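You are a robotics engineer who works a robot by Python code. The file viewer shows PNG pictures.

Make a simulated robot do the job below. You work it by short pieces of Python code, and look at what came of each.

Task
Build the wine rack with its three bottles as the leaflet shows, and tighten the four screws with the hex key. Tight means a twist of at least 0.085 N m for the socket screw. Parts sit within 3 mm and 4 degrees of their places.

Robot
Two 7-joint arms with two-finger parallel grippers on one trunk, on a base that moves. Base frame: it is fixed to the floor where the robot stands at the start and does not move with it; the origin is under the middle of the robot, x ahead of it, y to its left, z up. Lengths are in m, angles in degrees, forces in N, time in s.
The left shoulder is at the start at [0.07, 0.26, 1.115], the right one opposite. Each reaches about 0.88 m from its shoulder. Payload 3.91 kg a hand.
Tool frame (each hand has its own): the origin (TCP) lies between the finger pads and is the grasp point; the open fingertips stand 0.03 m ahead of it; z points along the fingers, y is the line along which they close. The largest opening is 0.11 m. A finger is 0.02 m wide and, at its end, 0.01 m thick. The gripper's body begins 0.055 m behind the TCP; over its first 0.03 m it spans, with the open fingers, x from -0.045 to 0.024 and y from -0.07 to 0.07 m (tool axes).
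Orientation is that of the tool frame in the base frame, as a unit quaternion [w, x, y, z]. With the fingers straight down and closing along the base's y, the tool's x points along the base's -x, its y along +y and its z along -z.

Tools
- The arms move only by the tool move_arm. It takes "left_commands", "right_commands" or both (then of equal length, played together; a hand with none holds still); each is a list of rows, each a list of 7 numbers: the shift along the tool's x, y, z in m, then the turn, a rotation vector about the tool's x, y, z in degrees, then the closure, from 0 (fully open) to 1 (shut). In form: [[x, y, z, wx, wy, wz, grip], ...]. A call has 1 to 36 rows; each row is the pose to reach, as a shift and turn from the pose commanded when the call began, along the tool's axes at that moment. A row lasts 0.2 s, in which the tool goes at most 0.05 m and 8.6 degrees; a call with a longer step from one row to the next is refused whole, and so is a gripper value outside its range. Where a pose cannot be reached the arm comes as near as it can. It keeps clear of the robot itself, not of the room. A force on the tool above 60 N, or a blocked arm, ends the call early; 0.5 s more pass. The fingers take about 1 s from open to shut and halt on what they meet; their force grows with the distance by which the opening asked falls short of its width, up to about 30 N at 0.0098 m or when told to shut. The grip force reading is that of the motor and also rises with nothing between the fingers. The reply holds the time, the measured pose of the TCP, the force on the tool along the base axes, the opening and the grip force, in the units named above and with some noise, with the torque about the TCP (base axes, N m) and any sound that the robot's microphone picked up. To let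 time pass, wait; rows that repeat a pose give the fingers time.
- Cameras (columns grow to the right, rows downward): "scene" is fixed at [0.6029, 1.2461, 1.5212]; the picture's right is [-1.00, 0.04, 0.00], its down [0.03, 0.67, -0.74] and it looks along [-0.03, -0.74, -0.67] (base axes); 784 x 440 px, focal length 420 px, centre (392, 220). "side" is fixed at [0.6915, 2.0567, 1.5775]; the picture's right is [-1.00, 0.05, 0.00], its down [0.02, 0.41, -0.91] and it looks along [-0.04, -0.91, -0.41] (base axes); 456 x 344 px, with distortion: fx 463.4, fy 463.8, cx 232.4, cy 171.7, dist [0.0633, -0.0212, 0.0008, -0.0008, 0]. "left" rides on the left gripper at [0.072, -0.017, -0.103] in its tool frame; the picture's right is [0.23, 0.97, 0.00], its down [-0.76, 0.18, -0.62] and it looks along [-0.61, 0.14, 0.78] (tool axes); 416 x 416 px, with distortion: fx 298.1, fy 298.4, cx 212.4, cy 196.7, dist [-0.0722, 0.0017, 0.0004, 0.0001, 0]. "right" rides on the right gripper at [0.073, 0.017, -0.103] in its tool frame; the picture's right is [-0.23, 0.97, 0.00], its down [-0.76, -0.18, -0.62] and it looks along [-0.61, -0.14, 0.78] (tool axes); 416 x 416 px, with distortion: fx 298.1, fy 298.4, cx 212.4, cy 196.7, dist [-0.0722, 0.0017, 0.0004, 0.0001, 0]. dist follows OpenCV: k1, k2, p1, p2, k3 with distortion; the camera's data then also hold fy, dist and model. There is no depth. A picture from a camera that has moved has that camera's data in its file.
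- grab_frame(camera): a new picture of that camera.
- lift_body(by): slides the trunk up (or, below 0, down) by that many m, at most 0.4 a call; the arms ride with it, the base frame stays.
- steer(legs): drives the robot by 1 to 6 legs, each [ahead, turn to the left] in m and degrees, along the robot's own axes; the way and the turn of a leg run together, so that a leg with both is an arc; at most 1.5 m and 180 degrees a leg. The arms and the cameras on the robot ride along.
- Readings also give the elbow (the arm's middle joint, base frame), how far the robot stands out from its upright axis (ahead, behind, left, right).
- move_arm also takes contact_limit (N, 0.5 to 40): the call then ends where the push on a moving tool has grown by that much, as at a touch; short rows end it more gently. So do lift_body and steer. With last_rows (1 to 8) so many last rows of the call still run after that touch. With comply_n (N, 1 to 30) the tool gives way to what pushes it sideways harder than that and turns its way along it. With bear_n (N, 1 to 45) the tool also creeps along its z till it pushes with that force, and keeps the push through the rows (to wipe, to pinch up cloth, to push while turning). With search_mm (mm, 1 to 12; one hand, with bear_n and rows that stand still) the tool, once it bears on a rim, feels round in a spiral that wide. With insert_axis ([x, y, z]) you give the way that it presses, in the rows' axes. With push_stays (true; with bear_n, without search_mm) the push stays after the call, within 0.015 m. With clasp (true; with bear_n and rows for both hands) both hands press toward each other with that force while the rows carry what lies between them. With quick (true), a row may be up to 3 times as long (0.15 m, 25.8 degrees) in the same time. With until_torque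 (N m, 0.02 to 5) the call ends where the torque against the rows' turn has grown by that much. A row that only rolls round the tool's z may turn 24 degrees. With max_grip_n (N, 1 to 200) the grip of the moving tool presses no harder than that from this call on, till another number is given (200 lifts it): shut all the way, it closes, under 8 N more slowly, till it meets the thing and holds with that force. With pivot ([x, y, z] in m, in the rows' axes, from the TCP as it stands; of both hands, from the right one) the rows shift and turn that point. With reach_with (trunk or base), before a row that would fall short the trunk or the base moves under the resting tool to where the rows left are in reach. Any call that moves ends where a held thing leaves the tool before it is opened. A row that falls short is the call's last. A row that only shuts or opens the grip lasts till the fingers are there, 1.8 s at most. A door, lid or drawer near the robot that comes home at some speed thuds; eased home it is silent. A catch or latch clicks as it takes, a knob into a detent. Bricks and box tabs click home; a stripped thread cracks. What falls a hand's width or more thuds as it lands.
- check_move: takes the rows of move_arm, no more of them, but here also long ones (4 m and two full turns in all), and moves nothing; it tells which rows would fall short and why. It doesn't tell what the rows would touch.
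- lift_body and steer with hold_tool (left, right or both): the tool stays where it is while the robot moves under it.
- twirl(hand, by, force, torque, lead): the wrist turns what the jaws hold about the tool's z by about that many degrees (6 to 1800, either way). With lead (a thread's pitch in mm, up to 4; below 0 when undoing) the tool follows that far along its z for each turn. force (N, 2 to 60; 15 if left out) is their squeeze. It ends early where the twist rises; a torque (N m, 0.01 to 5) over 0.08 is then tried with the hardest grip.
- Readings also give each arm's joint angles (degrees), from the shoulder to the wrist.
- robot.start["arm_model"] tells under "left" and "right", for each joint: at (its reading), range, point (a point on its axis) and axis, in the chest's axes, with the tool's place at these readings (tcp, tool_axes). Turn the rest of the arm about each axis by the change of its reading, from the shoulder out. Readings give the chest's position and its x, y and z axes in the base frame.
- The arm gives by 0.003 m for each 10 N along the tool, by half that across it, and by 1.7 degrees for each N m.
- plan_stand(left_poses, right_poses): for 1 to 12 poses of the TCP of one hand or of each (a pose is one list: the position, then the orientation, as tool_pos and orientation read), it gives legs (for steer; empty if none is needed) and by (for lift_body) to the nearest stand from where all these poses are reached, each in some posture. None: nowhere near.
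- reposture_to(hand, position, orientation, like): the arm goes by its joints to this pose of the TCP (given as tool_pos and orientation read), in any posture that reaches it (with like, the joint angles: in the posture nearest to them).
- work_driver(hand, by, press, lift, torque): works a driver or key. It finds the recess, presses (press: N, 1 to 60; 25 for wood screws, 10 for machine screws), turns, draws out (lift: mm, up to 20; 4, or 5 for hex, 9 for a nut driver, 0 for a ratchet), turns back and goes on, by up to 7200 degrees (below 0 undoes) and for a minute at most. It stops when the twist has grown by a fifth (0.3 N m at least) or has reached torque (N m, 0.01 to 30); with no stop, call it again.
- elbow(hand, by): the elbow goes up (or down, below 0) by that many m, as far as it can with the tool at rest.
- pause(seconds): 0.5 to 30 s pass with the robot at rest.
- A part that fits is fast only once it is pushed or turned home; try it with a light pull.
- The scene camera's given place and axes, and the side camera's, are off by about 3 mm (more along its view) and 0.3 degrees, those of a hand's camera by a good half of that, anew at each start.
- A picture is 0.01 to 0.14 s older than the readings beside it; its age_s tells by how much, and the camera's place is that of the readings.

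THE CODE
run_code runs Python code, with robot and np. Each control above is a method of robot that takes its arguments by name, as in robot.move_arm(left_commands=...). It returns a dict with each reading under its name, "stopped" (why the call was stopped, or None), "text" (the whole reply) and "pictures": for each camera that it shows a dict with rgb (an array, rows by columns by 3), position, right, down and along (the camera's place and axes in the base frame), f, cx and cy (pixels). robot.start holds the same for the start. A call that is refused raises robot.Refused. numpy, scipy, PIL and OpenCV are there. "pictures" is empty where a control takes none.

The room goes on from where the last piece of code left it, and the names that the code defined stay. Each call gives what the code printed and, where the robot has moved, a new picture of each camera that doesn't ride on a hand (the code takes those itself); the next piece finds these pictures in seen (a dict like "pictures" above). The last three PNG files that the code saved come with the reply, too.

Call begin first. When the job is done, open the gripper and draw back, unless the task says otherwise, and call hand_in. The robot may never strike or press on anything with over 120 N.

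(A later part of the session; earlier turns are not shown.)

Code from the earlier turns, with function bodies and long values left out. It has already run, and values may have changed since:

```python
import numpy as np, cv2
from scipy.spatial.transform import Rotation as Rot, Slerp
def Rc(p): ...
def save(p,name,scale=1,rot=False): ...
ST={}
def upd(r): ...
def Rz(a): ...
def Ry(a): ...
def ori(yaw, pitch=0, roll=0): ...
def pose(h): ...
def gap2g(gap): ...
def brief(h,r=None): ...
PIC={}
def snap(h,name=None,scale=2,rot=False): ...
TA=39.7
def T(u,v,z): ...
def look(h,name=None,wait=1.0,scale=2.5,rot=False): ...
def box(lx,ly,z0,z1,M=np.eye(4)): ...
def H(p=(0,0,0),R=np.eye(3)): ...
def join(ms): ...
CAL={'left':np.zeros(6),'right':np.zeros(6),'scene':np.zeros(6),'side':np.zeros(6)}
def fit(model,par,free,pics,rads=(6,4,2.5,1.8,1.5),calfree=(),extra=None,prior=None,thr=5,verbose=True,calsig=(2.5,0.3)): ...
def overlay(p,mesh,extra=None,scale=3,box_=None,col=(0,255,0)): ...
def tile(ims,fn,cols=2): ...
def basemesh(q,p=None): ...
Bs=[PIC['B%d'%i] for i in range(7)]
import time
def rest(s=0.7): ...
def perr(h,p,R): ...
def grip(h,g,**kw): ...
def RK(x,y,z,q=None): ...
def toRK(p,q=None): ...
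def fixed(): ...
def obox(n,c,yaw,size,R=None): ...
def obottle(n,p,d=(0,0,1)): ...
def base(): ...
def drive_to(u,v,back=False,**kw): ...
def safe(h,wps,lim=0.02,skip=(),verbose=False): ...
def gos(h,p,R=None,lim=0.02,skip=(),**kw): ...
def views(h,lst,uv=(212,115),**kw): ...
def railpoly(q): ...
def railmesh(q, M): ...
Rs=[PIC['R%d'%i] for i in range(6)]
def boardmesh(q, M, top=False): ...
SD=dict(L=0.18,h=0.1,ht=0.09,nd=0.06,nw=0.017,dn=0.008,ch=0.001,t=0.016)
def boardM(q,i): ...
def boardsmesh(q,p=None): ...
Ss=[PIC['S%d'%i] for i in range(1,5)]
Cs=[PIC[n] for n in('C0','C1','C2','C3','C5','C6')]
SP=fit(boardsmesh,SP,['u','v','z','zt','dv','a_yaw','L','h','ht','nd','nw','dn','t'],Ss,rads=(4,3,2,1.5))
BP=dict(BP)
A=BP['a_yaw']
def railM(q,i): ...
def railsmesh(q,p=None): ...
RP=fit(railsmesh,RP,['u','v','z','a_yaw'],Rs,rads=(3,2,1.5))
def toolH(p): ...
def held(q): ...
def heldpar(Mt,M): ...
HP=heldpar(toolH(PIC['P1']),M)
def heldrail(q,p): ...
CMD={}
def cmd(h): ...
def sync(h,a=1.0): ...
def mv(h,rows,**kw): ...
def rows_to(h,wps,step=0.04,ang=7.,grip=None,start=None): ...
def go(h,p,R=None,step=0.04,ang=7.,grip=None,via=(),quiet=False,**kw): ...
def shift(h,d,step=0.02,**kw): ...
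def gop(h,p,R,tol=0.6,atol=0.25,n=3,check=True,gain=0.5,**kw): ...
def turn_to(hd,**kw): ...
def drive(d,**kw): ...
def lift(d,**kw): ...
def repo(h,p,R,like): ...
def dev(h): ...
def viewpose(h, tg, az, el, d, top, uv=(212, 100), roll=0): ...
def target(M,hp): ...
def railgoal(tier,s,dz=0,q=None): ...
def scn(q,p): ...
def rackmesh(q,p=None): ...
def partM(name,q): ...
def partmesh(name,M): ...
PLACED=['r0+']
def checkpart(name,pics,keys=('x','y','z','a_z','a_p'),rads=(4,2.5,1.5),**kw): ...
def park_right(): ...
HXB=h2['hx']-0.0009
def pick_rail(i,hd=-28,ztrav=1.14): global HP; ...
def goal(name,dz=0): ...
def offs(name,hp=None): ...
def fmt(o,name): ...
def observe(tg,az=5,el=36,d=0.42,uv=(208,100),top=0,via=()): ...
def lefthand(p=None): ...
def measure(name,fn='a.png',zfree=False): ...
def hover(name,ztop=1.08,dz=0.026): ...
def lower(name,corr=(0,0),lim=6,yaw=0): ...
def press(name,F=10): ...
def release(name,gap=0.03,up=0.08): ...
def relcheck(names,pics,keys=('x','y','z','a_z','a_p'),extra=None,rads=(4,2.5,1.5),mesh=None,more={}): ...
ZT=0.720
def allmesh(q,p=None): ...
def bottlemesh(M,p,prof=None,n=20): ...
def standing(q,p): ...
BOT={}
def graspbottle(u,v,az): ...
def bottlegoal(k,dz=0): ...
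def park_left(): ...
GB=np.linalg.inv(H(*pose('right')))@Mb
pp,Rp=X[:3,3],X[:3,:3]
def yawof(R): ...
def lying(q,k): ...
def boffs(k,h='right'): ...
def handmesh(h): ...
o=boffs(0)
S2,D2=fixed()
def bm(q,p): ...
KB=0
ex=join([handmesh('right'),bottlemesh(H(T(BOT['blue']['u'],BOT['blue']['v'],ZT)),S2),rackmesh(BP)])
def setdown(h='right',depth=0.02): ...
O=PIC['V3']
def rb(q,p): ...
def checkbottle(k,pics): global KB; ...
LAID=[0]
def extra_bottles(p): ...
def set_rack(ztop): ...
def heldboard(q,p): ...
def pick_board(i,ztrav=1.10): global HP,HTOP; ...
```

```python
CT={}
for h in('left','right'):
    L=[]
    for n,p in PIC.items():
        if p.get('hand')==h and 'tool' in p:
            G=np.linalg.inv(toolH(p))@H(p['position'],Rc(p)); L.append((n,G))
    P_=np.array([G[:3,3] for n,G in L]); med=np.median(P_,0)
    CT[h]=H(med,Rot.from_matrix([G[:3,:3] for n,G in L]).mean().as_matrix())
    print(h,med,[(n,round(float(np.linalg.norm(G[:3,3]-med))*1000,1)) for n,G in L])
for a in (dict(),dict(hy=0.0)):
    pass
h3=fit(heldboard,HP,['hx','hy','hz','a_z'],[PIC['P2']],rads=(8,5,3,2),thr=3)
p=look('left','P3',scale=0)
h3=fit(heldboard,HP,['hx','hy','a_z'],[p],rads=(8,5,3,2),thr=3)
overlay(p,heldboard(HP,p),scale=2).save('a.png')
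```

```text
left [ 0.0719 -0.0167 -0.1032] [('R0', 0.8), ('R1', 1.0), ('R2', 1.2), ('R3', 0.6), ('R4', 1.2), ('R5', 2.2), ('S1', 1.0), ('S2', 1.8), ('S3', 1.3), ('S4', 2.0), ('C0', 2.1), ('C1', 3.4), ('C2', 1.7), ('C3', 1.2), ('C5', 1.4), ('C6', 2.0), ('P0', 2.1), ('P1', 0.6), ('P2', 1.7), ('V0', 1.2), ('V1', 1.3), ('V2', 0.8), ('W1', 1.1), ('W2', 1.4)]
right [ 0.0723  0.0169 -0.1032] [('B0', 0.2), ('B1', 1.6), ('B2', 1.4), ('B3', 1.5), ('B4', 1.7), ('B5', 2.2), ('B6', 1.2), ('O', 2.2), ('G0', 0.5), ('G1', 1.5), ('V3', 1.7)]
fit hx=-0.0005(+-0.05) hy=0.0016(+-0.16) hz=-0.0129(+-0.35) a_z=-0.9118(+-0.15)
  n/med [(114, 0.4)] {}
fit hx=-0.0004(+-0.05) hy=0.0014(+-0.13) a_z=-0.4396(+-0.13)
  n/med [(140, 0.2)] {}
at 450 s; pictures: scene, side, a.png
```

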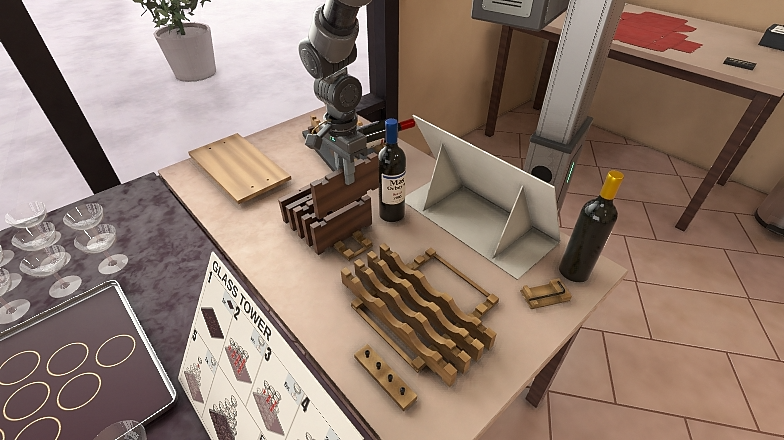

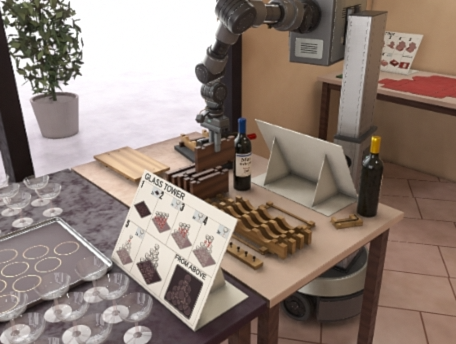

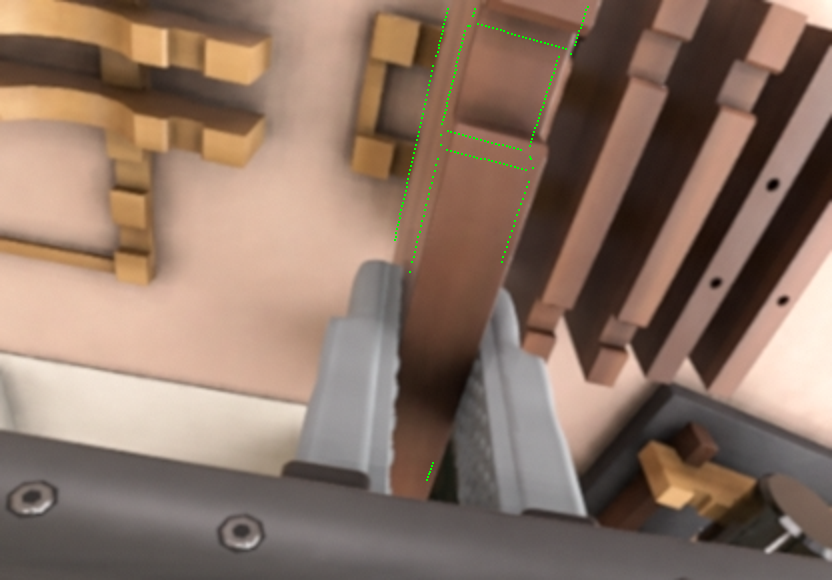

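```python
for i in range(3):
    p=look('left',wait=0.6); G=np.linalg.inv(toolH(p))@H(p['position'],Rc(p)); print(G[:3,3],p['position'],p['tool'][0],Rot.from_matrix(CT['left'][:3,:3].T@G[:3,:3]).as_rotvec(degrees=True))
def fromtool(p):
    q=dict(p); M=toolH(p)@CT[p['hand']]; q['position']=M[:3,3]; q['right'],q['down'],q['along']=M[:3,:3].T; return q
CAL0={k:v.copy() for k,v in CAL.items()}
for h in('left','right'):
    print(h,[(n,Rot.from_matrix(CT[h][:3,:3].T@p['tool'][1].T@Rc(p)).as_rotvec(degrees=True).round(2).tolist()) for n,p in list(PIC.items()) if p.get('hand')==h and 'tool' in p][:8])
Cs2=[fromtool(p) for p in Cs];Bs2=[fromtool(p) for p in Bs]
B2=fit(basemesh,BP,['x','y','a_yaw','D','W','hf','sy','nd','Lf','nw','dn','tf'],Cs2+Bs2,rads=(4,3,2,1.5),calfree=['left','right'])
for p in Cs2+Bs2:
    q=fit(basemesh,B2,['x','y','a_yaw'],[p],rads=(3,2),verbose=False); print(p['hand'],(Rz(A).T@np.array([q['x']-B2['x'],q['y']-B2['y'],0])*1000).round(2),round(q['a_yaw']-B2['a_yaw'],2))
CAL1={k:v.copy() for k,v in CAL.items()}; CAL.update({k:v.copy() for k,v in CAL0.items()})
```

```text
[ 0.0735 -0.0166 -0.1024] [0.7241 0.5219 1.0727] [0.6776 0.4624 0.9704] [0.0967 0.0419 0.0233]
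[ 0.0735 -0.0166 -0.1024] [0.7241 0.5219 1.0727] [0.6776 0.4624 0.9704] [0.1032 0.0464 0.0273]
[ 0.0735 -0.0166 -0.1025] [0.7241 0.5219 1.0728] [0.6776 0.4624 0.9704] [0.1032 0.0464 0.0273]
left [('R0', [0.06, -0.09, 0.03]), ('R1', [0.05, 0.01, 0.09]), ('R2', [-0.01, 0.09, -0.0]), ('R3', [-0.06, 0.02, 0.04]), ('R4', [0.06, -0.14, 0.11]), ('R5', [0.05, -0.05, 0.0]), ('S1', [-0.12, 0.1, -0.06]), ('S2', [-0.02, -0.03, -0.03])]
right [('B0', [-0.05, -0.03, 0.02]), ('B1', [0.14, -0.0, 0.09]), ('B2', [0.09, 0.03, -0.04]), ('B3', [0.06, -0.05, -0.01]), ('B4', [-0.02, 0.09, 0.02]), ('B5', [-0.1, -0.0, -0.07]), ('B6', [-0.14, 0.0, -0.1]), ('O', [-0.06, 0.03, -0.07])]
fit x=0.7005(+-0.03) y=-0.0003(+-0.02) a_yaw=28.7159(+-0.01) D=0.2097(+-0.13) W=0.3591(+-0.08) hf=0.0265(+-0.10) sy=0.1451(+-0.03) nd=0.0601(+-0.09) Lf=0.1806(+-0.19) nw=0.0168(+-0.16) dn=0.0079(+-0.16) tf=0.0164(+-0.05)
  n/med [(443, 0.2), (425, 0.43), (355, 0.22), (348, 0.28), (196, 0.57), (391, 0.16), (441, 0.14), (261, 0.23), (368, 0.22), (412, 0.24), (260, 0.2), (360, 0.33), (413, 0.68)] {'left': array([-3.83, -2.16, -3.48, -0.01,  0.58, -0.1 ]), 'right': array([ 0.93,  1.29,  1.94,  0.01, -0.01, -0.05])}
left [0.12 0.07 0.  ] 0.06
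left [-0.44  0.72  0.  ] 0.26
left [ 0.15 -0.09  0.  ] 0.02
left [-0.11 -0.07  0.  ] -0.1
left [0.49 2.87 0.  ] -0.12
left [-0.03  0.02  0.  ] -0.06
right [-0.02  0.03  0.  ] 0.01
right [-1.32  0.12  0.  ] 0.09
right [-0.08 -0.06  0.  ] 0.06
right [ 0.14 -0.06  0.  ] -0.04
right [-0.21  0.13  0.  ] -0.16
right [-0.98  0.07  0.  ] -0.14
right [-1.92 -1.06  0.  ] -0.05
at 452 s; pictures: scene, side
```

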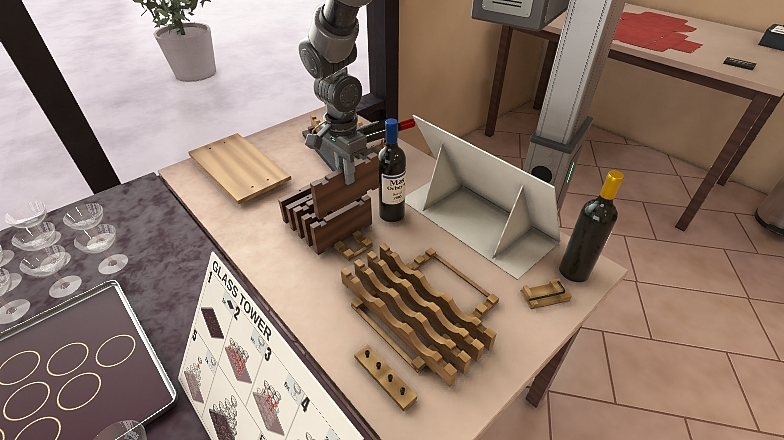

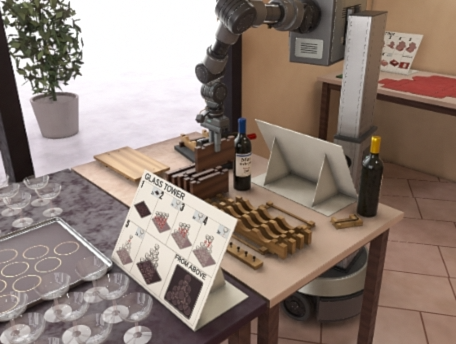

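```python
def fuse(p):
    if p.get('fused') or p.get('hand') not in CT: return p
    Ma=toolH(p); Mb=H(p['position'],Rc(p))@np.linalg.inv(CT[p['hand']])
    Mt=H((Ma[:3,3]+Mb[:3,3])/2,Rot.from_matrix([Ma[:3,:3],Mb[:3,:3]]).mean().as_matrix())
    M=Mt@CT[p['hand']]; p['raw']=(p['position'],Rc(p),p['tool']); p['tool']=(Mt[:3,3],Mt[:3,:3]); p['position']=M[:3,3]; p['right'],p['down'],p['along']=M[:3,:3].T; p['fused']=True
    return p
CT['left'][:3,3]=[0.0722,-0.0168,-0.1031]; CT['right'][:3,3]=[0.0725,0.0169,-0.1031]
for p in list(PIC.values())+Bs+Cs+Rs+Ss:
    if 'tool' in p: fuse(p)
def look(h,name=None,wait=1.0,scale=2.5,rot=False):
    if wait: upd(robot.pause(seconds=wait))
    p=snap(h); p['tool']=pose(h); p['hand']=h; p['gap']=ST[h+'_finger_gap']; fuse(p)
    if name:
        PIC[name]=p
        if scale: save(p,name+'.png',scale,rot)
    return p
def fpose(h): return look(h,wait=0)['tool']
def perr(h,p,R):
    p0,Ra=fpose(h); return (np.array(p)-p0)*1000,Rot.from_matrix(R@Ra.T).as_rotvec(degrees=True)
def sync(h,a=1.0):
    p,R=cmd(h);pm,Rm=fpose(h)
    CMD[h]=(p+a*(pm-p),R@Rot.from_rotvec(a*Rot.from_matrix(R.T@Rm).as_rotvec()).as_matrix())
def bundle(groups,par,free,calfree,rads=(4,2.5,1.5),sig=0.0005,prior={}):
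    pics=[]
    for f,ps in groups:
        for p in ps: p['idx']=len(pics);p['_f']=f;pics.append(p)
    def m(q,p):
        i=p['idx'];V,E,F=p['_f'](q,p); return V+np.array([q['cx%d'%i],q['cy%d'%i],q['cz%d'%i]]),E,F
    m.perpic=True
    q=dict(par);free=list(free);pr=dict(prior)
    for i in range(len(pics)):
        for k in('cx','cy','cz'): q[k+str(i)]=0.;free.append(k+str(i));pr[k+str(i)]=sig
    q=fit(m,q,free,pics,rads=rads,prior=pr,verbose=False,calfree=calfree,calsig=(3,0.4))
    print({k:round(q[k],4) for k in free if not k[:2] in('cx','cy','cz')},{h:CAL[h].round(2) for h in calfree})
    print('shifts',np.array([[q[k+str(i)]*1000 for k in('cx','cy','cz')] for i in range(len(pics))]).round(1).tolist())
    return q
t0=time.time()
par=dict(BP); par.update(sy=0.145,nd=0.06,Lf=0.18,tf=0.016,dn=0.008,nw=0.017,tb=0.0225,ru=RP['u'],rv=RP['v'],rz=RP['z'],a_ry=RP['a_yaw'])
RP6=dict(RP,have=range(6))
q=bundle([(basemesh,Cs+Bs),(lambda q,p:railsmesh(dict(RP6,u=q['ru'],v=q['rv'],z=q['rz'],a_yaw=q['a_ry'])),Rs)],par,['x','y','a_yaw','D','W','hf','ru','rv','rz','a_ry'],['left','right'],rads=(3,1.8))
print(time.time()-t0)
h3=fit(heldboard,HP,['hx','hy','a_z'],[PIC['P3']],rads=(8,5,3,2),thr=3)
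h3=fit(heldboard,HP,['hx','hy','a_z'],[PIC['P2']],rads=(8,5,3,2),thr=3)
```

```text
{'x': 0.7001, 'y': -0.0005, 'a_yaw': 28.6818, 'D': 0.2087, 'W': 0.3581, 'hf': 0.0259, 'ru': 0.8087, 'rv': 0.1829, 'rz': 0.7744, 'a_ry': -0.0249} {'left': array([-0.99, -1.65, -1.99,  0.08,  0.15, -0.23]), 'right': array([-0.05, -0.18,  3.01, -0.2 ,  0.07, -0.01])}
shifts [[0.4, -0.0, -0.1], [-0.3, -0.4, 0.1], [-0.1, 0.0, -0.3], [0.0, 0.1, 0.2], [0.1, 0.9, -0.7], [-0.6, 0.1, 1.0], [-0.2, 0.1, 0.2], [0.3, -0.2, 0.7], [0.1, -0.6, -0.1], [-0.1, 0.0, 0.1], [2.0, 2.1, 3.3], [0.6, 0.2, -0.1], [-0.2, -0.6, -0.7], [0.7, -0.3, -0.7], [-0.4, 0.1, 0.0], [-1.5, 0.0, 0.0], [-0.2, 0.6, -0.4], [0.2, 0.1, 0.8], [0.1, -0.4, 0.2]]
80.95255088806152
fit hx=-0.0016(+-0.05) hy=0.0004(+-0.09) a_z=-0.0742(+-0.10)
  n/med [(145, 0.22)] {}
fit hx=-0.0015(+-0.06) hy=0.0004(+-0.09) a_z=-0.0670(+-0.09)
  n/med [(157, 0.18)] {}
at 452 s; pictures: none, as the robot has not moved
```

```python
BP.update(x=0.7001,y=-0.0005,a_yaw=28.68,D=0.2087,W=0.3581,hf=0.026,tb=0.0225,sy=0.145,nd=0.06,Lf=0.18,tf=0.016,dn=0.008,nw=0.017); A=BP['a_yaw']
RP.update(u=0.8087,v=0.1825,z=0.7744,a_yaw=-0.1)
ZR=[0.798+0.108*k for k in range(3)]; ZB=[ZR[0]-0.016+0.095,ZR[1]-0.016+0.095,ZR[2]-0.016+0.08]
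HXB=0.; HP['hx']=-0.0015
def offs(name,hp=None):
    Mh=H(*fpose('left'))@held(hp or HP); G=partM(name,BP); d=toRK(Mh[:3,3])-toRK(G[:3,3])
    e=Rot.from_matrix(G[:3,:3].T@Mh[:3,:3]).as_euler('ZYX',degrees=True)
    return {'x'+name:d[0],'y'+name:d[1],'z'+name:d[2],'a_z'+name:e[0],'a_p'+name:e[1],'a_r'+name:e[2]}
def measure(name,fn='a.png',ks=('x','y','a_z','a_p')):
    O=look('right','O',scale=0); o=offs(name); print('by readings',fmt(o,name))
    PLACED.append(name)
    try:
        q=dict(BP,**o)
        ex=join([lefthand(),extra_bottles(O)])
        q=fit(rackmesh,q,['x','y','a_yaw']+[k+name for k in ks],[O],rads=(4,2.5,1.5),extra=ex,prior={'a_yaw':0.05,'x':0.0005,'y':0.0005,'x'+name:0.001,'y'+name:0.001,'a_z'+name:0.2,'a_p'+name:0.3,'a_r'+name:0.2})
        print('by picture ',fmt(q,name),'| base shift',(Rz(A).T@np.array([q['x']-BP['x'],q['y']-BP['y'],0])*1000).round(1),round(q['a_yaw']-BP['a_yaw'],2))
        if fn: overlay(O,rackmesh(q),extra=ex,scale=2.5,box_=(0,0,416,230)).rotate(180).save(fn)
    finally: PLACED.pop()
    return q
gos('left',T(0.80,-0.42,1.0),ori(TA-180),via=[(T(0.82,-0.1,1.0),ori(TA-180))],quiet=True)
hover('b0-',ztop=1.0); brief('left')
observe(RK(0,-0.145,0.81),az=35,el=32,d=0.36,uv=(150,90),via=[(T(0.15,-0.6,1.05),ori(TA+30,15))])
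q=measure('b0-',ks=('x','y','a_z','a_p','a_r'))
```

```text
err mm [ 0.76 -0.03  0.3 ] deg [ 0.03 -0.04 -0.31] n 2
left p [ 0.7701 -0.1267  0.9006] z [-0.002 -0.001 -1.   ] yaw -151.0 F [1.0, 0.1, -1.0] T [0.0, 0.01, 0.0] gap 0.0157 29.8 q [73.6, 3.6, -110.2, 35.2, -64.2, 7.1, 12.1] stop None t 464.7
NOT MOVED right hand would fall short: row 12 (row 12: the arm is stretched; short by 0.005 m and 1.0 degrees; the last pose is in reach with the trunk moved by -0.05 m; with reach_with the robot looks for a place from which the rows are in reach)
Traceback (most recent call last):
  File "code65", line 23, in <module>
    observe(RK(0,-0.145,0.81),az=35,el=32,d=0.36,uv=(150,90),via=[(T(0.15,-0.6,1.05),ori(TA+30,15))])
    ~~~~~~~^^^^^^^^^^^^^^^^^^^^^^^^^^^^^^^^^^^^^^^^^^^^^^^^^^^^^^^^^^^^^^^^^^^^^^^^^^^^^^^^^^^^^^^^^^
  File "code47", line 11, in observe
    gos('right',po,Ro,via=via,grip=0.97,quiet=True)
    ~~~^^^^^^^^^^^^^^^^^^^^^^^^^^^^^^^^^^^^^^^^^^^^
  File "code29", line 20, in gos
    if not ok(t): print('NOT MOVED',t); raise RuntimeError('short')
                                        ^^^^^^^^^^^^^^^^^^^^^^^^^^^
RuntimeError: short
at 465 s; pictures: scene, side
```

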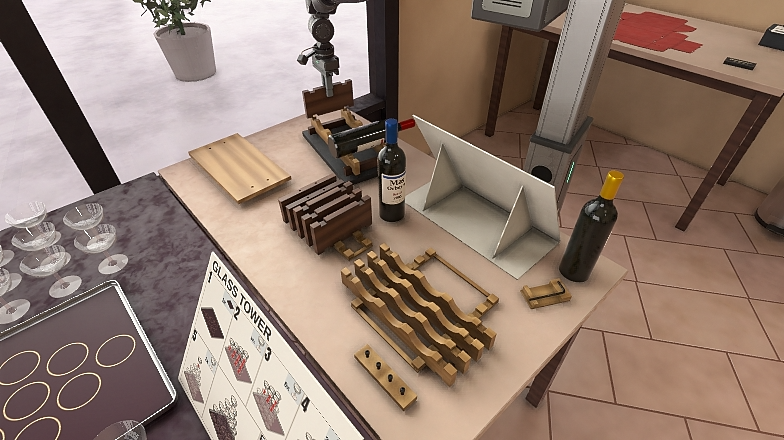

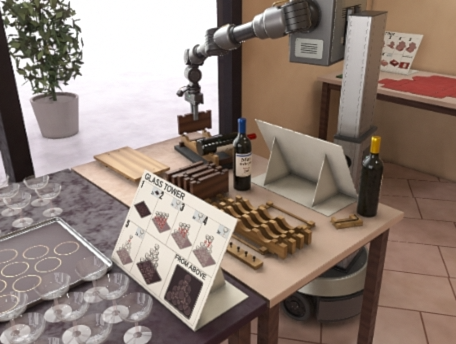

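```python
observe(RK(0,-0.145,0.81),az=-20,el=36,d=0.36,uv=(190,80),via=[(T(0.15,-0.52,1.08),ori(TA+20,10))])
q=measure('b0-',ks=('x','y','a_z','a_p','a_r'))
```

```text
by readings x=0.81 y=-0.23 z=26.23 a_z=0.31 a_p=-0.05 a_r=-0.03
fit x=0.6993(+-0.14) y=-0.0008(+-0.12) a_yaw=28.9779(+-0.09) xb0-=0.0013(+-0.31) yb0-=0.0008(+-0.32) a_zb0-=-0.0846(+-0.20) a_pb0-=-0.0803(+-0.13) a_rb0-=0.0505(+-0.17)
  n/med [(387, 0.18)] {}
by picture  x=1.32 y=0.79 z=26.23 a_z=-0.08 a_p=-0.08 a_r=0.05 | base shift [-0.8  0.1  0. ] 0.3
at 469 s; pictures: scene, side, a.png
```

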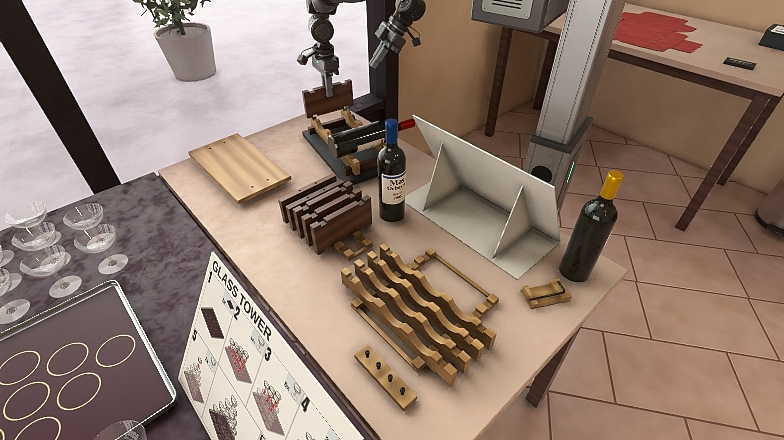

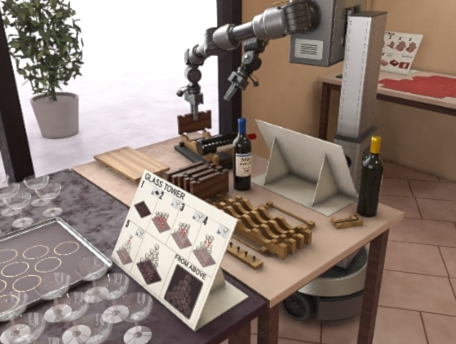

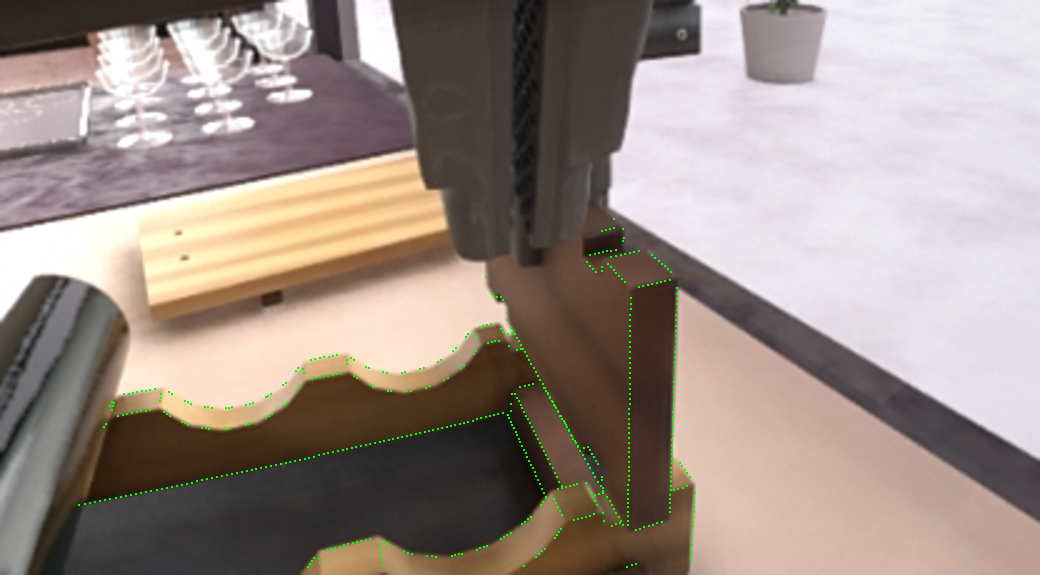

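```python
def seat(name,q,gap=0.027):
    o=offs(name); cx=-(q['x'+name]*0.6+o['x'+name]*0.4); cy=-(q['y'+name]*0.6+o['y'+name]*0.4); yw=-(q['a_z'+name]*0.4+o['a_z'+name]*0.6)
    print('corr',round(cx*1000,2),round(cy*1000,2),round(yw,2))
    z=lower(name,(cx,cy),yaw=yw)
    if z<0.003:
        z=press(name)
        if abs(z)<0.0022 and ST['left_contact_force'][2]>5:
            release(name,gap); return True
    return False
done=seat('b0-',q); print(done)
O=look('right','O',scale=0)
if done: q,m=relcheck(['b0-'],[O],keys=('x','y','z','a_p'),extra=extra_bottles)
overlay(O,rackmesh(BP) if not done else m(q,O),extra=extra_bottles(O),scale=2.5,box_=(0,0,416,230)).rotate(180).save('a.png')
```

```text
corr -1.12 -0.38 -0.15
left p [ 0.7692 -0.1263  0.8809] z [ 0.006  0.001 -1.   ] yaw -151.2 F [0.3, -1.0, -1.2] T [-0.07, -0.04, -0.1] gap 0.0157 29.7 q [72.3, 1.6, -114.1, 31.6, -61.7, 10.0, 12.2] stop stopped in row 12 (left hand): the force on the tool changed by as much as was asked; the commanded pose now lies on the row's line, as far along as the tool got t 472.7
left p [ 0.7686 -0.1266  0.8824] z [ 0.005  0.003 -1.   ] yaw -151.0 F [0.2, -0.8, -0.8] T [-0.01, -0.06, -0.06] gap 0.0157 29.9 q [72.3, 1.5, -114.1, 31.5, -61.8, 10.0, 12.3] stop None t 473.4
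x=-2.07 y=1.24 z=7.92 a_z=0.25 a_p=0.35 a_r=-0.00
False
at 474 s; pictures: scene, side, a.png
```

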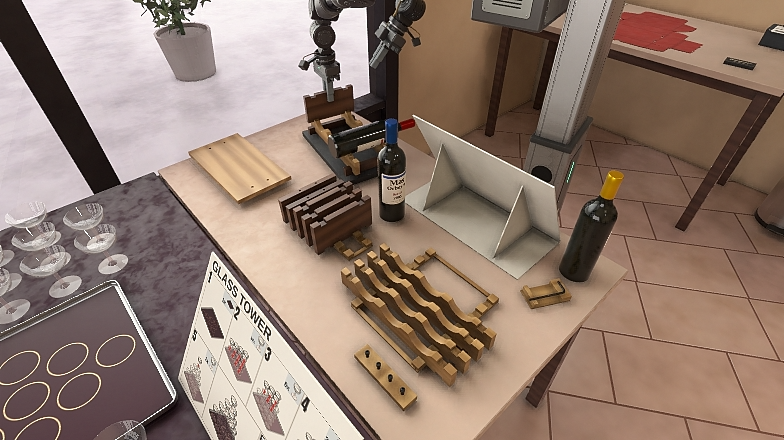

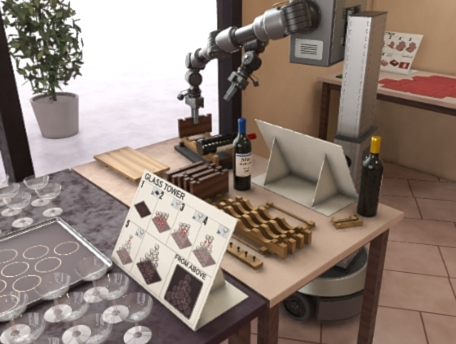

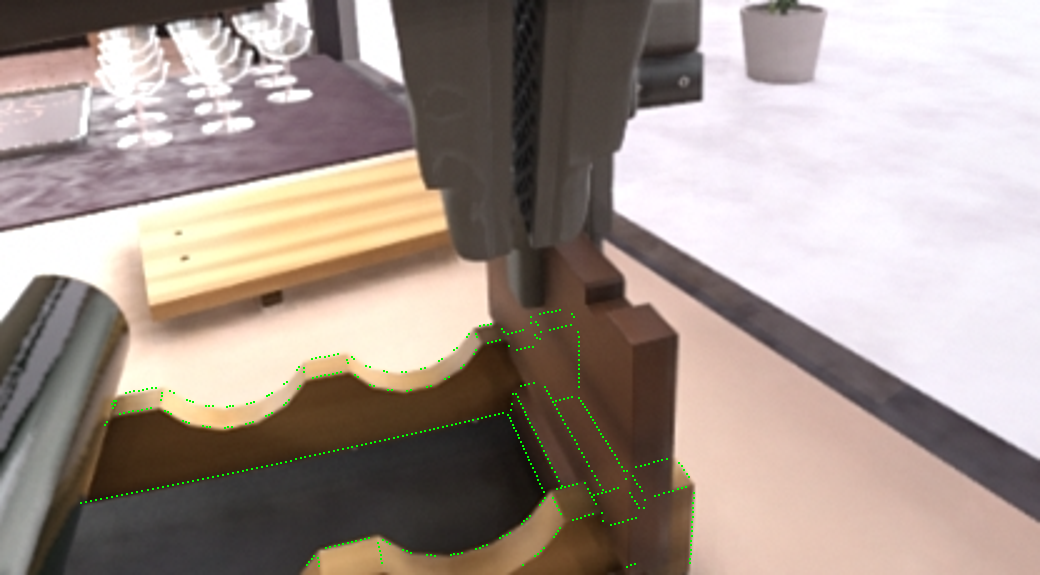

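```python
q=measure('b0-',ks=('x','y','a_z','a_p','a_r'),fn=None)
def retry(name,q):
    o=offs(name); h=0.09 if name[0]=='b' else 0.04
    Mh=H(*fpose('left'))@held(HP); b=toRK((Mh@np.array([0,0,-h,1]))[:3])-toRK(Mh[:3,3])
    cx=-(q['x'+name]*0.5+o['x'+name]*0.5+b[0]); cy=-(q['y'+name]*0.5+o['y'+name]*0.5+b[1])
    print('corr',round(cx*1000,2),round(cy*1000,2))
    p,R=cmd('left')
    go('left',p+Rz(A)@np.array([cx,cy,0.001]),R,step=0.001,quiet=True); rest(0.5); print(fmt(offs(name),name))
    return lower(name)
z=retry('b0-',q)
```

```text
by readings x=-2.10 y=1.21 z=7.87 a_z=0.25 a_p=0.35 a_r=-0.01
fit x=0.6994(+-0.14) y=-0.0008(+-0.13) a_yaw=28.9927(+-0.09) xb0-=-0.0006(+-0.42) yb0-=0.0008(+-0.26) a_zb0-=-0.1162(+-0.16) a_pb0-=0.2884(+-0.20) a_rb0-=0.0010(+-0.14)
  n/med [(345, 0.15)] {}
by picture  x=-0.65 y=0.82 z=7.87 a_z=-0.12 a_p=0.29 a_r=0.00 | base shift [-0.7  0.1  0. ] 0.31
corr 0.82 -1.04
x=-1.97 y=1.02 z=8.05 a_z=0.27 a_p=0.33 a_r=-0.03
left p [ 0.7695 -0.1278  0.8746] z [-0.     0.002 -1.   ] yaw -151.2 F [0.3, 0.2, 0.8] T [-0.02, 0.03, -0.01] gap 0.0157 30.1 q [71.2, -0.6, -116.3, 26.5, -60.9, 13.1, 10.7] stop stopped in row 6 (left hand): the force on the tool changed by as much as was asked; the commanded pose now lies on the row's line, as far along as the tool got t 478.8
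left p [ 0.7695 -0.1278  0.8746] z [-0.     0.002 -1.   ] yaw -151.2 F [0.2, 0.8, 0.6] T [-0.04, 0.03, 0.0] gap 0.0157 30.3 q [71.1, -0.6, -116.3, 26.4, -60.9, 13.2, 10.7] stop None t 479.5
x=-1.75 y=-0.42 z=0.15 a_z=0.14 a_p=0.08 a_r=-0.08
at 480 s; pictures: scene, side
```

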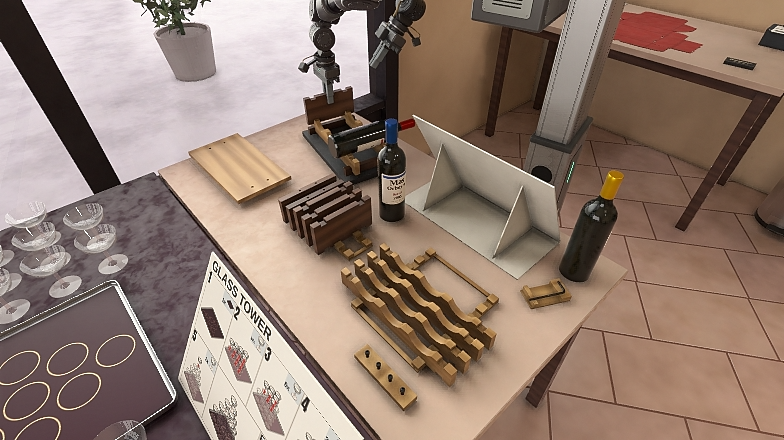

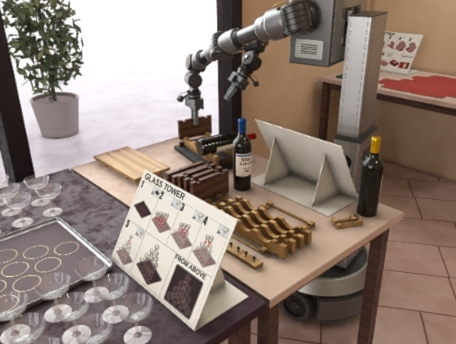

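```python
z=press('b0-'); assert abs(z)<0.002
release('b0-',0.027)
O=look('right','O',scale=0); q,m=relcheck(['b0-'],[O],keys=('x','y','z','a_p'),extra=extra_bottles)
set_rack(0.88)
gos('left',T(0.76,-0.35,1.06),ori(TA-180),via=[(RK(0,-0.145,1.03),ori(A-180))],quiet=True)
h2=pick_board(4); HP['hx']=h2['hx']
gos('left',T(0.80,-0.33,1.0),ori(TA-180),via=[(T(0.82,-0.12,1.0),ori(TA-180))],quiet=True)
hover('b0+',ztop=1.0); brief('left')
```

```text
pressed [-0.8, 0.2, 8.5] [-0.01, 0.09, -0.05] x=-1.51 y=-0.45 z=0.12 a_z=0.13 a_p=0.12 a_r=0.04
b0- x=0.00 y=-0.39 z=0.85 a_p=-0.02
pic shifts [[1.1, -0.6, -0.5, -0.0]]
fit u=0.8162(+-0.09) v=-0.1747(+-0.04) a_yaw=-0.5651(+-0.04)
  n/med [(713, 0.54)] {}
err mm [-0.03  0.38  0.68] deg [ 0.08 -0.22  0.24] n 1
(array([ 1.0825, -0.8425, -0.4248]), array([ 0.1533, -0.1795,  0.2427]))
left p [0.7008 0.4343 0.8224] z [-0.004 -0.001 -1.   ] yaw -141.1 F [-0.7, 1.0, 0.7] T [0.03, 0.05, 0.03] gap 0.0159 30.0 q [52.2, 76.8, -118.9, 92.7, -24.3, -10.4, -2.4] stop None t 501.1
{'hx': -0.0, 'hy': 0.0014, 'hz': -0.0007, 'a_z': -0.2421, 'a_y': 0.214, 'a_x': -0.09}
left p [0.7004 0.434  0.851 ] z [-0.003 -0.003 -1.   ] yaw -141.1 F [0.3, -0.3, -2.0] T [0.01, 0.0, 0.0] gap 0.0159 29.7 q [55.3, 81.0, -117.0, 97.9, -29.2, -11.8, -2.9] stop None t 503.9
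fit hx=0.0012(+-0.05) hy=-0.0003(+-0.11) a_z=0.7550(+-0.11)
  n/med [(150, 0.37)] {}
hx by picture 0.0012498317190367144
err mm [0.36 0.   0.39] deg [-0.08  0.31  0.01] n 2
left p [0.6284 0.1265 0.9015] z [ 0.002  0.    -1.   ] yaw -151.3 F [-0.3, -0.9, -2.3] T [-0.02, 0.0, -0.04] gap 0.0159 30.1 q [70.2, 44.1, -112.6, 115.2, -61.7, -27.9, 42.6] stop None t 517.5
at 518 s; pictures: scene, side, b.png, a.png
```

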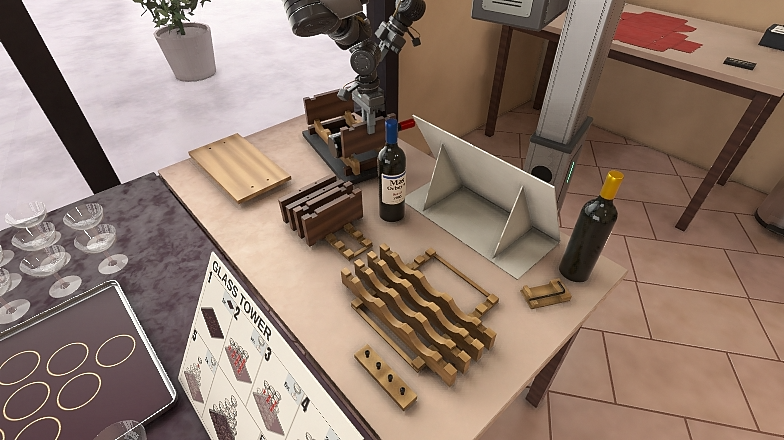

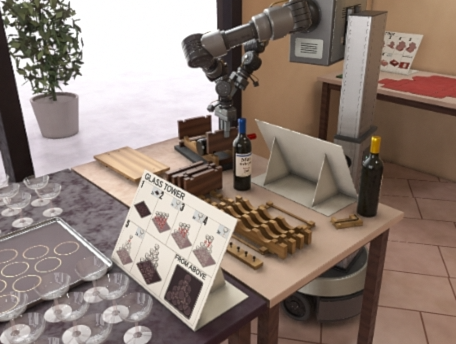

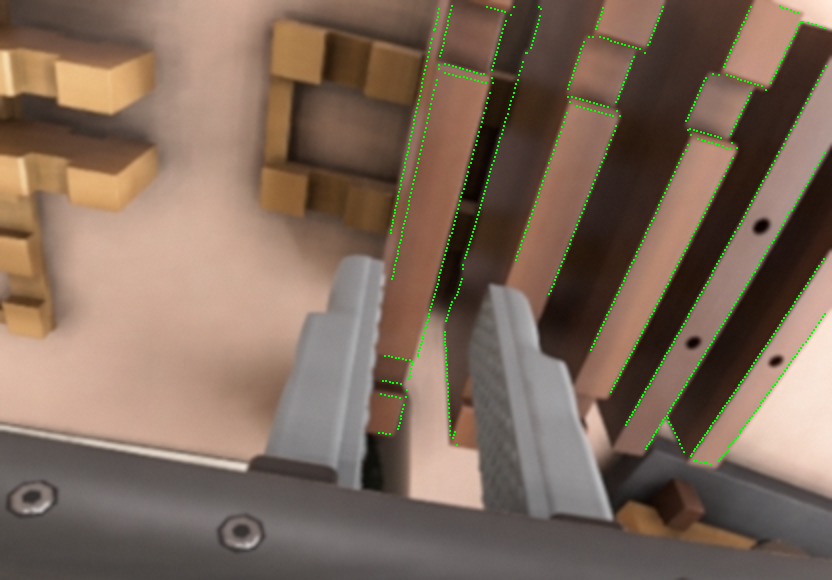

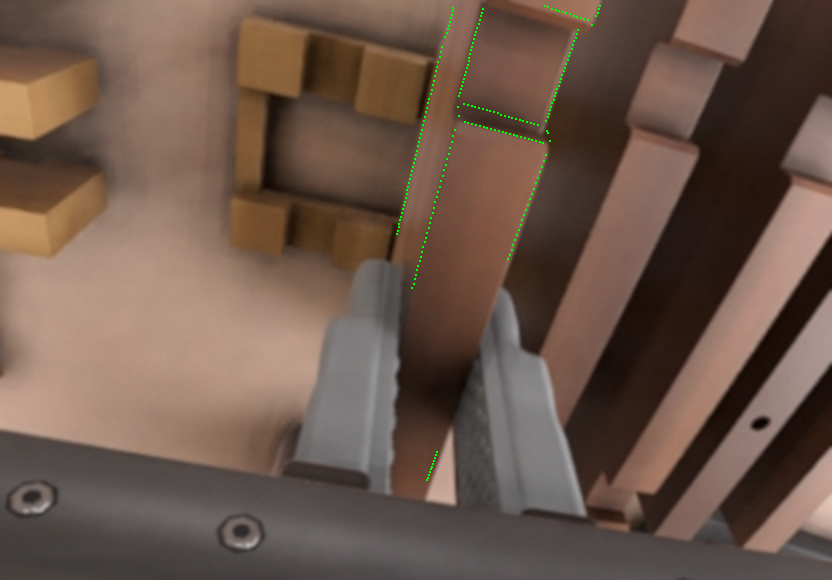

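```python
HP['hx']=0.0005
observe(RK(0,0.145,0.83),az=22,el=34,d=0.40,uv=(260,85))
q=measure('b0+',ks=('x','y','a_z','a_p','a_r'))
def seat(name,q,gap=0.027,tries=2):
    o=offs(name); h=0.09 if name[0]=='b' else 0.04
    Mh=H(*fpose('left'))@held(HP); b=toRK((Mh@np.array([0,0,-h,1]))[:3])-toRK(Mh[:3,3])
    cx=-(q['x'+name]*0.6+o['x'+name]*0.4+b[0]); cy=-(q['y'+name]*0.6+o['y'+name]*0.4+b[1]); yw=-(q['a_z'+name]*0.4+o['a_z'+name]*0.6)
    print('corr',round(cx*1000,2),round(cy*1000,2),round(yw,2))
    z=lower(name,(cx,cy),yaw=yw)
    for t in range(tries):
        if z<0.003: break
        z=retry(name,measure(name,fn=None,ks=('x','y','a_z','a_p','a_r')))
    if z<0.003:
        z=press(name)
        if abs(z)<0.0025 and ST['left_contact_force'][2]>5:
            release(name,gap); return True
    return False
done=seat('b0+',q); print(done)
O=look('right','O',scale=0)
if done: q,m=relcheck(['b0+'],[O],keys=('x','y','z','a_p'),extra=extra_bottles); overlay(O,m(q,O),extra=extra_bottles(O),scale=2.5,box_=(0,0,416,230)).rotate(180).save('b.png')
```

```text
by readings x=-0.55 y=0.17 z=25.26 a_z=-0.01 a_p=0.29 a_r=0.14
fit x=0.6989(+-0.15) y=-0.0009(+-0.18) a_yaw=28.8913(+-0.08) xb0+=0.0017(+-0.47) yb0+=0.0031(+-0.28) a_zb0+=0.0417(+-0.14) a_pb0+=-0.0009(+-0.20) a_rb0+=0.4044(+-0.17)
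  n/med [(367, 0.16)] {}
by picture  x=1.74 y=3.05 z=25.26 a_z=0.04 a_p=-0.00 a_r=0.40 | base shift [-1.3  0.3  0. ] 0.21
corr -1.28 -1.69 -0.01
left p [0.6292 0.1247 0.8828] z [-0.005 -0.003 -1.   ] yaw -151.4 F [0.1, 0.3, -2.5] T [0.05, 0.06, 0.01] gap 0.0159 30.3 q [68.7, 43.4, -113.2, 112.6, -59.1, -28.0, 40.0] stop stopped in row 10 (left hand): the force on the tool changed by as much as was asked; the commanded pose now lies on the row's line, as far along as the tool got t 523.1
left p [0.629  0.1247 0.8831] z [-0.003 -0.003 -1.   ] yaw -151.4 F [-0.4, -0.3, -2.1] T [0.03, 0.02, -0.04] gap 0.0159 30.0 q [68.7, 43.4, -113.2, 112.6, -59.1, -28.1, 40.0] stop None t 523.8
x=-2.00 y=-1.41 z=7.07 a_z=-0.07 a_p=-0.01 a_r=0.05
by readings x=-2.04 y=-1.39 z=7.07 a_z=-0.07 a_p=-0.01 a_r=0.05
fit x=0.6993(+-0.14) y=-0.0008(+-0.20) a_yaw=28.8274(+-0.10) xb0+=0.0009(+-0.57) yb0+=0.0015(+-0.29) a_zb0+=-0.2048(+-0.17) a_pb0+=-0.0169(+-0.22) a_rb0+=0.0871(+-0.17)
  n/med [(312, 0.14)] {}
by picture  x=0.94 y=1.54 z=7.07 a_z=-0.20 a_p=-0.02 a_r=0.09 | base shift [-0.8  0.1  0. ] 0.15
corr 0.56 -0.0
x=-0.11 y=-0.04 z=8.45 a_z=-0.16 a_p=0.05 a_r=-0.15
left p [0.6308 0.1245 0.8836] z [-0.01   0.008 -1.   ] yaw -151.5 F [-0.2, 2.4, -2.3] T [0.18, 0.08, -0.02] gap 0.0159 29.7 q [68.7, 43.1, -113.1, 111.9, -59.7, -27.4, 40.0] stop stopped in row 4 (left hand): the force on the tool changed by as much as was asked; the commanded pose now lies on the row's line, as far along as the tool got t 527.3
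left p [0.6305 0.1256 0.8828] z [ 0.003  0.005 -1.   ] yaw -151.5 F [1.0, 2.9, -1.1] T [0.23, 0.01, -0.04] gap 0.0159 29.6 q [68.6, 43.1, -113.1, 112.4, -59.7, -28.3, 40.4] stop None t 528.0
x=-0.26 y=-1.31 z=6.69 a_z=-0.14 a_p=0.42 a_r=-0.14
by readings x=-0.30 y=-1.38 z=6.69 a_z=-0.14 a_p=0.42 a_r=-0.15
fit x=0.6994(+-0.14) y=-0.0007(+-0.20) a_yaw=28.8119(+-0.09) xb0+=0.0010(+-0.55) yb0+=0.0009(+-0.33) a_zb0+=-0.1671(+-0.14) a_pb0+=0.3034(+-0.27) a_rb0+=-0.2133(+-0.20)
  n/med [(313, 0.14)] {}
by picture  x=0.99 y=0.92 z=6.69 a_z=-0.17 a_p=0.30 a_r=-0.21 | base shift [-0.8  0.2  0. ] 0.13
corr -1.0 -0.0
x=-0.59 y=-1.25 z=6.80 a_z=-0.14 a_p=0.46 a_r=-0.12
left p [0.63   0.1253 0.8832] z [ 0.003  0.005 -1.   ] yaw -151.5 F [1.1, 3.1, -1.0] T [0.2, -0.07, 0.01] gap 0.0159 29.6 q [68.6, 43.0, -113.0, 112.6, -59.9, -28.5, 40.7] stop stopped in row 3 (left hand): the force on the tool changed by as much as was asked; the commanded pose now lies on the row's line, as far along as the tool got t 531.2
left p [0.6294 0.1252 0.883 ] z [ 0.003  0.005 -1.   ] yaw -151.5 F [0.9, 2.0, -1.7] T [0.25, -0.06, -0.02] gap 0.0159 30.1 q [68.6, 43.0, -113.0, 112.6, -59.9, -28.5, 40.7] stop None t 531.9
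x=-1.43 y=-1.19 z=6.69 a_z=-0.19 a_p=0.52 a_r=-0.09
False
at 533 s; pictures: scene, side, a.png
```

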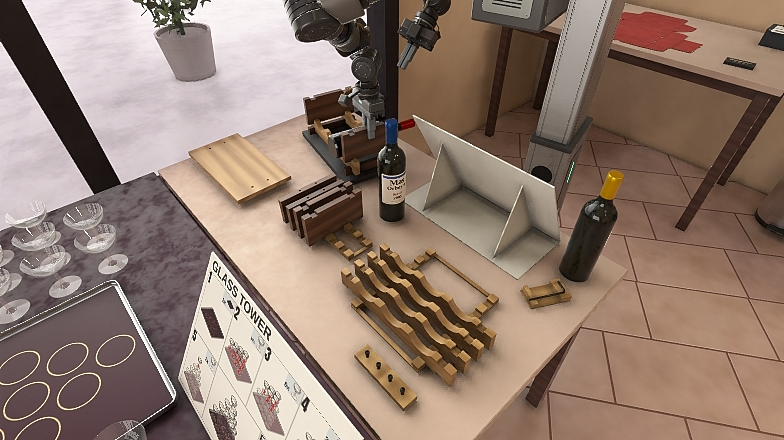

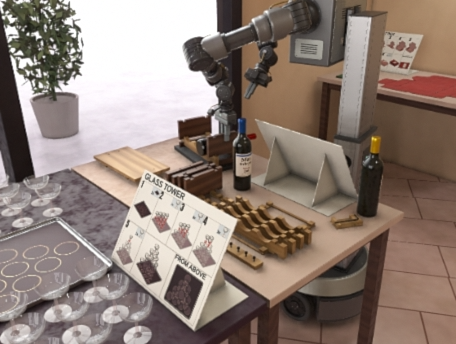

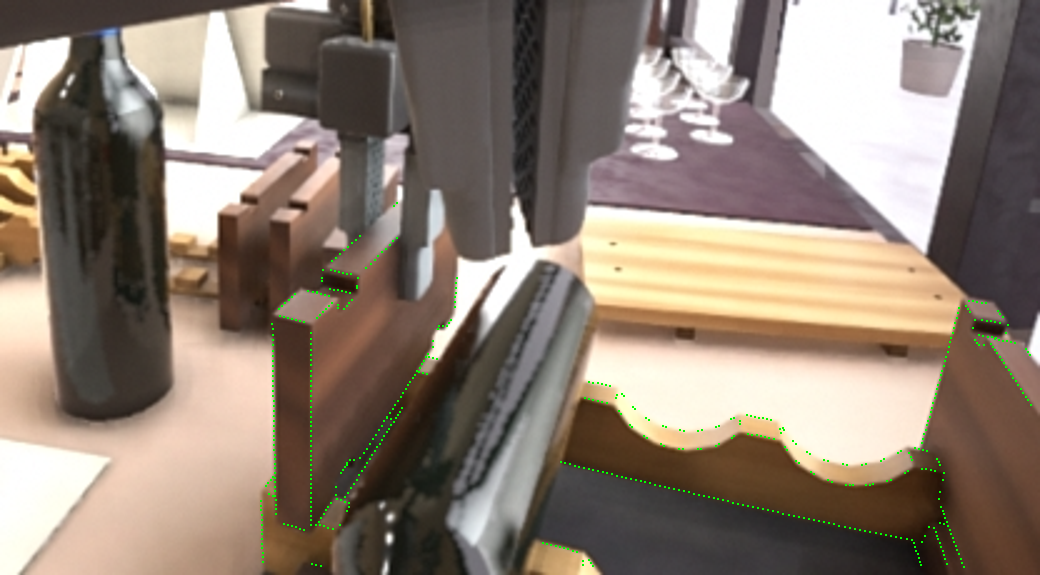

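```python
def FR(h='left'): return Rz(A).T@np.array(ST[h+'_contact_force']),Rz(A).T@np.array(ST[h+'_ft_torque'])
def stat(name):
    f,t=FR(); o=offs(name); print(fmt(o,name),'F',f.round(1),'T',t.round(2)); return o,f
def step(d,wait=0.5):
    p,R=cmd('left'); go('left',p+Rz(A)@np.array(d),R,step=0.001,quiet=True); rest(wait)
def slide(name,ax,seq,push=0.0015):
    z0=offs(name)['z'+name]; step([0,0,-push]); stat(name)
    for s in seq:
        d=np.zeros(3); d[ax]=s; step(d); o,f=stat(name)
        if o['z'+name]<z0-0.0018 or f[2]<-1.2: print('dropped'); return True
    return False
step([0,0.0005,0])
r=slide('b0+',0,[-0.0008]*3,push=0.002)
```

```text
x=-1.47 y=-1.16 z=6.58 a_z=-0.19 a_p=0.47 a_r=-0.03 F [4.1 2.7 4.3] T [ 0.2 -0.1  0. ]
x=-1.52 y=-1.14 z=6.59 a_z=-0.19 a_p=0.47 a_r=-0.02 F [3.2 2.  2.9] T [ 0.13 -0.08 -0.01]
x=-1.52 y=-1.14 z=6.54 a_z=-0.19 a_p=0.47 a_r=-0.02 F [3.4 1.4 3.5] T [ 0.13 -0.04  0.  ]
x=-1.78 y=-1.34 z=6.60 a_z=-0.19 a_p=0.54 a_r=-0.20 F [6.1 3.  4.4] T [ 0.19 -0.32  0.  ]
at 537 s; pictures: scene, side
```

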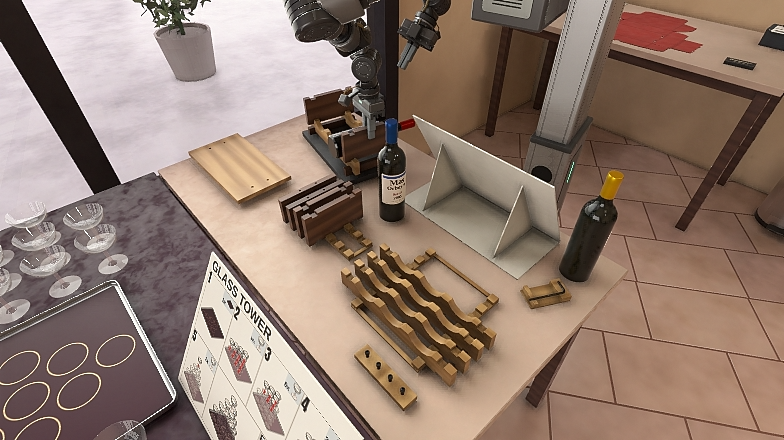

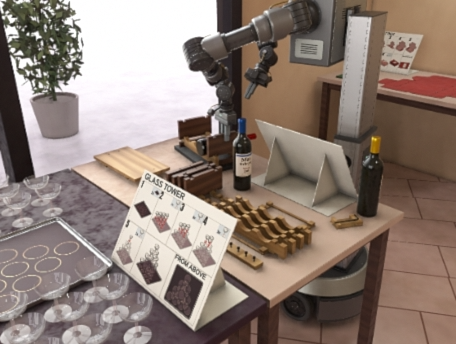

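```python
step([0.0024,0.001,0.004]); stat('b0+')
print('x probe')
for s in (0.001,0.001,0.001,-0.002,-0.002,-0.001,-0.001,0.003): step([s,0,0]); stat('b0+')
print('y probe')
for s in (0.001,0.001,-0.002,-0.001,-0.001,-0.001,0.003): step([0,s,0]); stat('b0+')
```

```text
x=-3.07 y=-0.16 z=8.83 a_z=-0.18 a_p=-0.11 a_r=0.05 F [ 0.7 -0.3 -2.1] T [-0.01  0.02 -0.02]
x probe
x=-1.76 y=0.00 z=9.08 a_z=-0.23 a_p=-0.14 a_r=0.08 F [ 0.1 -0.3 -1.5] T [-0.1   0.04  0.  ]
x=-1.42 y=0.08 z=8.73 a_z=-0.22 a_p=-0.14 a_r=0.08 F [-0.5 -1.4 -2.6] T [-0.09 -0.01  0.02]
x=-0.78 y=0.87 z=7.74 a_z=-0.18 a_p=-0.04 a_r=0.31 F [-0.2 -1.2 -1.6] T [-0.1   0.01  0.01]
x=-1.41 y=0.10 z=8.32 a_z=-0.09 a_p=-0.08 a_r=0.08 F [-0.4  0.6 -1.7] T [-0.    0.01  0.02]
x=-3.03 y=-0.45 z=8.88 a_z=-0.18 a_p=-0.06 a_r=0.06 F [ 0.4 -0.3 -1.3] T [-0.01  0.03  0.05]
x=-3.54 y=0.12 z=9.46 a_z=-0.10 a_p=-0.02 a_r=0.12 F [-0.  -1.3 -2. ] T [-0.03  0.01  0.02]
x=-5.14 y=-0.24 z=9.74 a_z=-0.14 a_p=-0.06 a_r=0.07 F [-0.2 -0.6 -1.9] T [ 0.02 -0.02  0.03]
x=-2.10 y=0.70 z=9.34 a_z=-0.09 a_p=-0.14 a_r=0.21 F [-0.2 -0.7 -1.3] T [-0.09 -0.02  0.02]
y probe
x=-2.48 y=1.51 z=8.86 a_z=-0.03 a_p=-0.10 a_r=0.43 F [-0.1 -2.9 -0.6] T [-0.22 -0.02  0.05]
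x=-1.93 y=1.86 z=7.99 a_z=-0.13 a_p=-0.10 a_r=0.68 F [ 0.2 -3.1 -0.9] T [-0.31  0.02  0.  ]
x=-1.80 y=0.22 z=8.79 a_z=-0.07 a_p=-0.25 a_r=0.24 F [-0.2 -2.1 -2. ] T [-0.1   0.02 -0.01]
x=-2.97 y=-0.37 z=8.83 a_z=-0.05 a_p=-0.12 a_r=-0.01 F [-0.5  0.6 -1.7] T [ 0.05  0.03 -0.01]
x=-1.52 y=-1.49 z=8.16 a_z=-0.09 a_p=-0.23 a_r=-0.32 F [-0.   2.9 -2.8] T [0.23 0.03 0.  ]
x=-1.25 y=-2.44 z=7.49 a_z=-0.09 a_p=-0.13 a_r=-0.56 F [ 0.   4.  -0.5] T [0.36 0.03 0.03]
x=-2.24 y=0.66 z=8.71 a_z=-0.18 a_p=-0.14 a_r=0.03 F [ 0.1  0.8 -1.6] T [ 0.   -0.06  0.04]
at 555 s; pictures: scene, side
```

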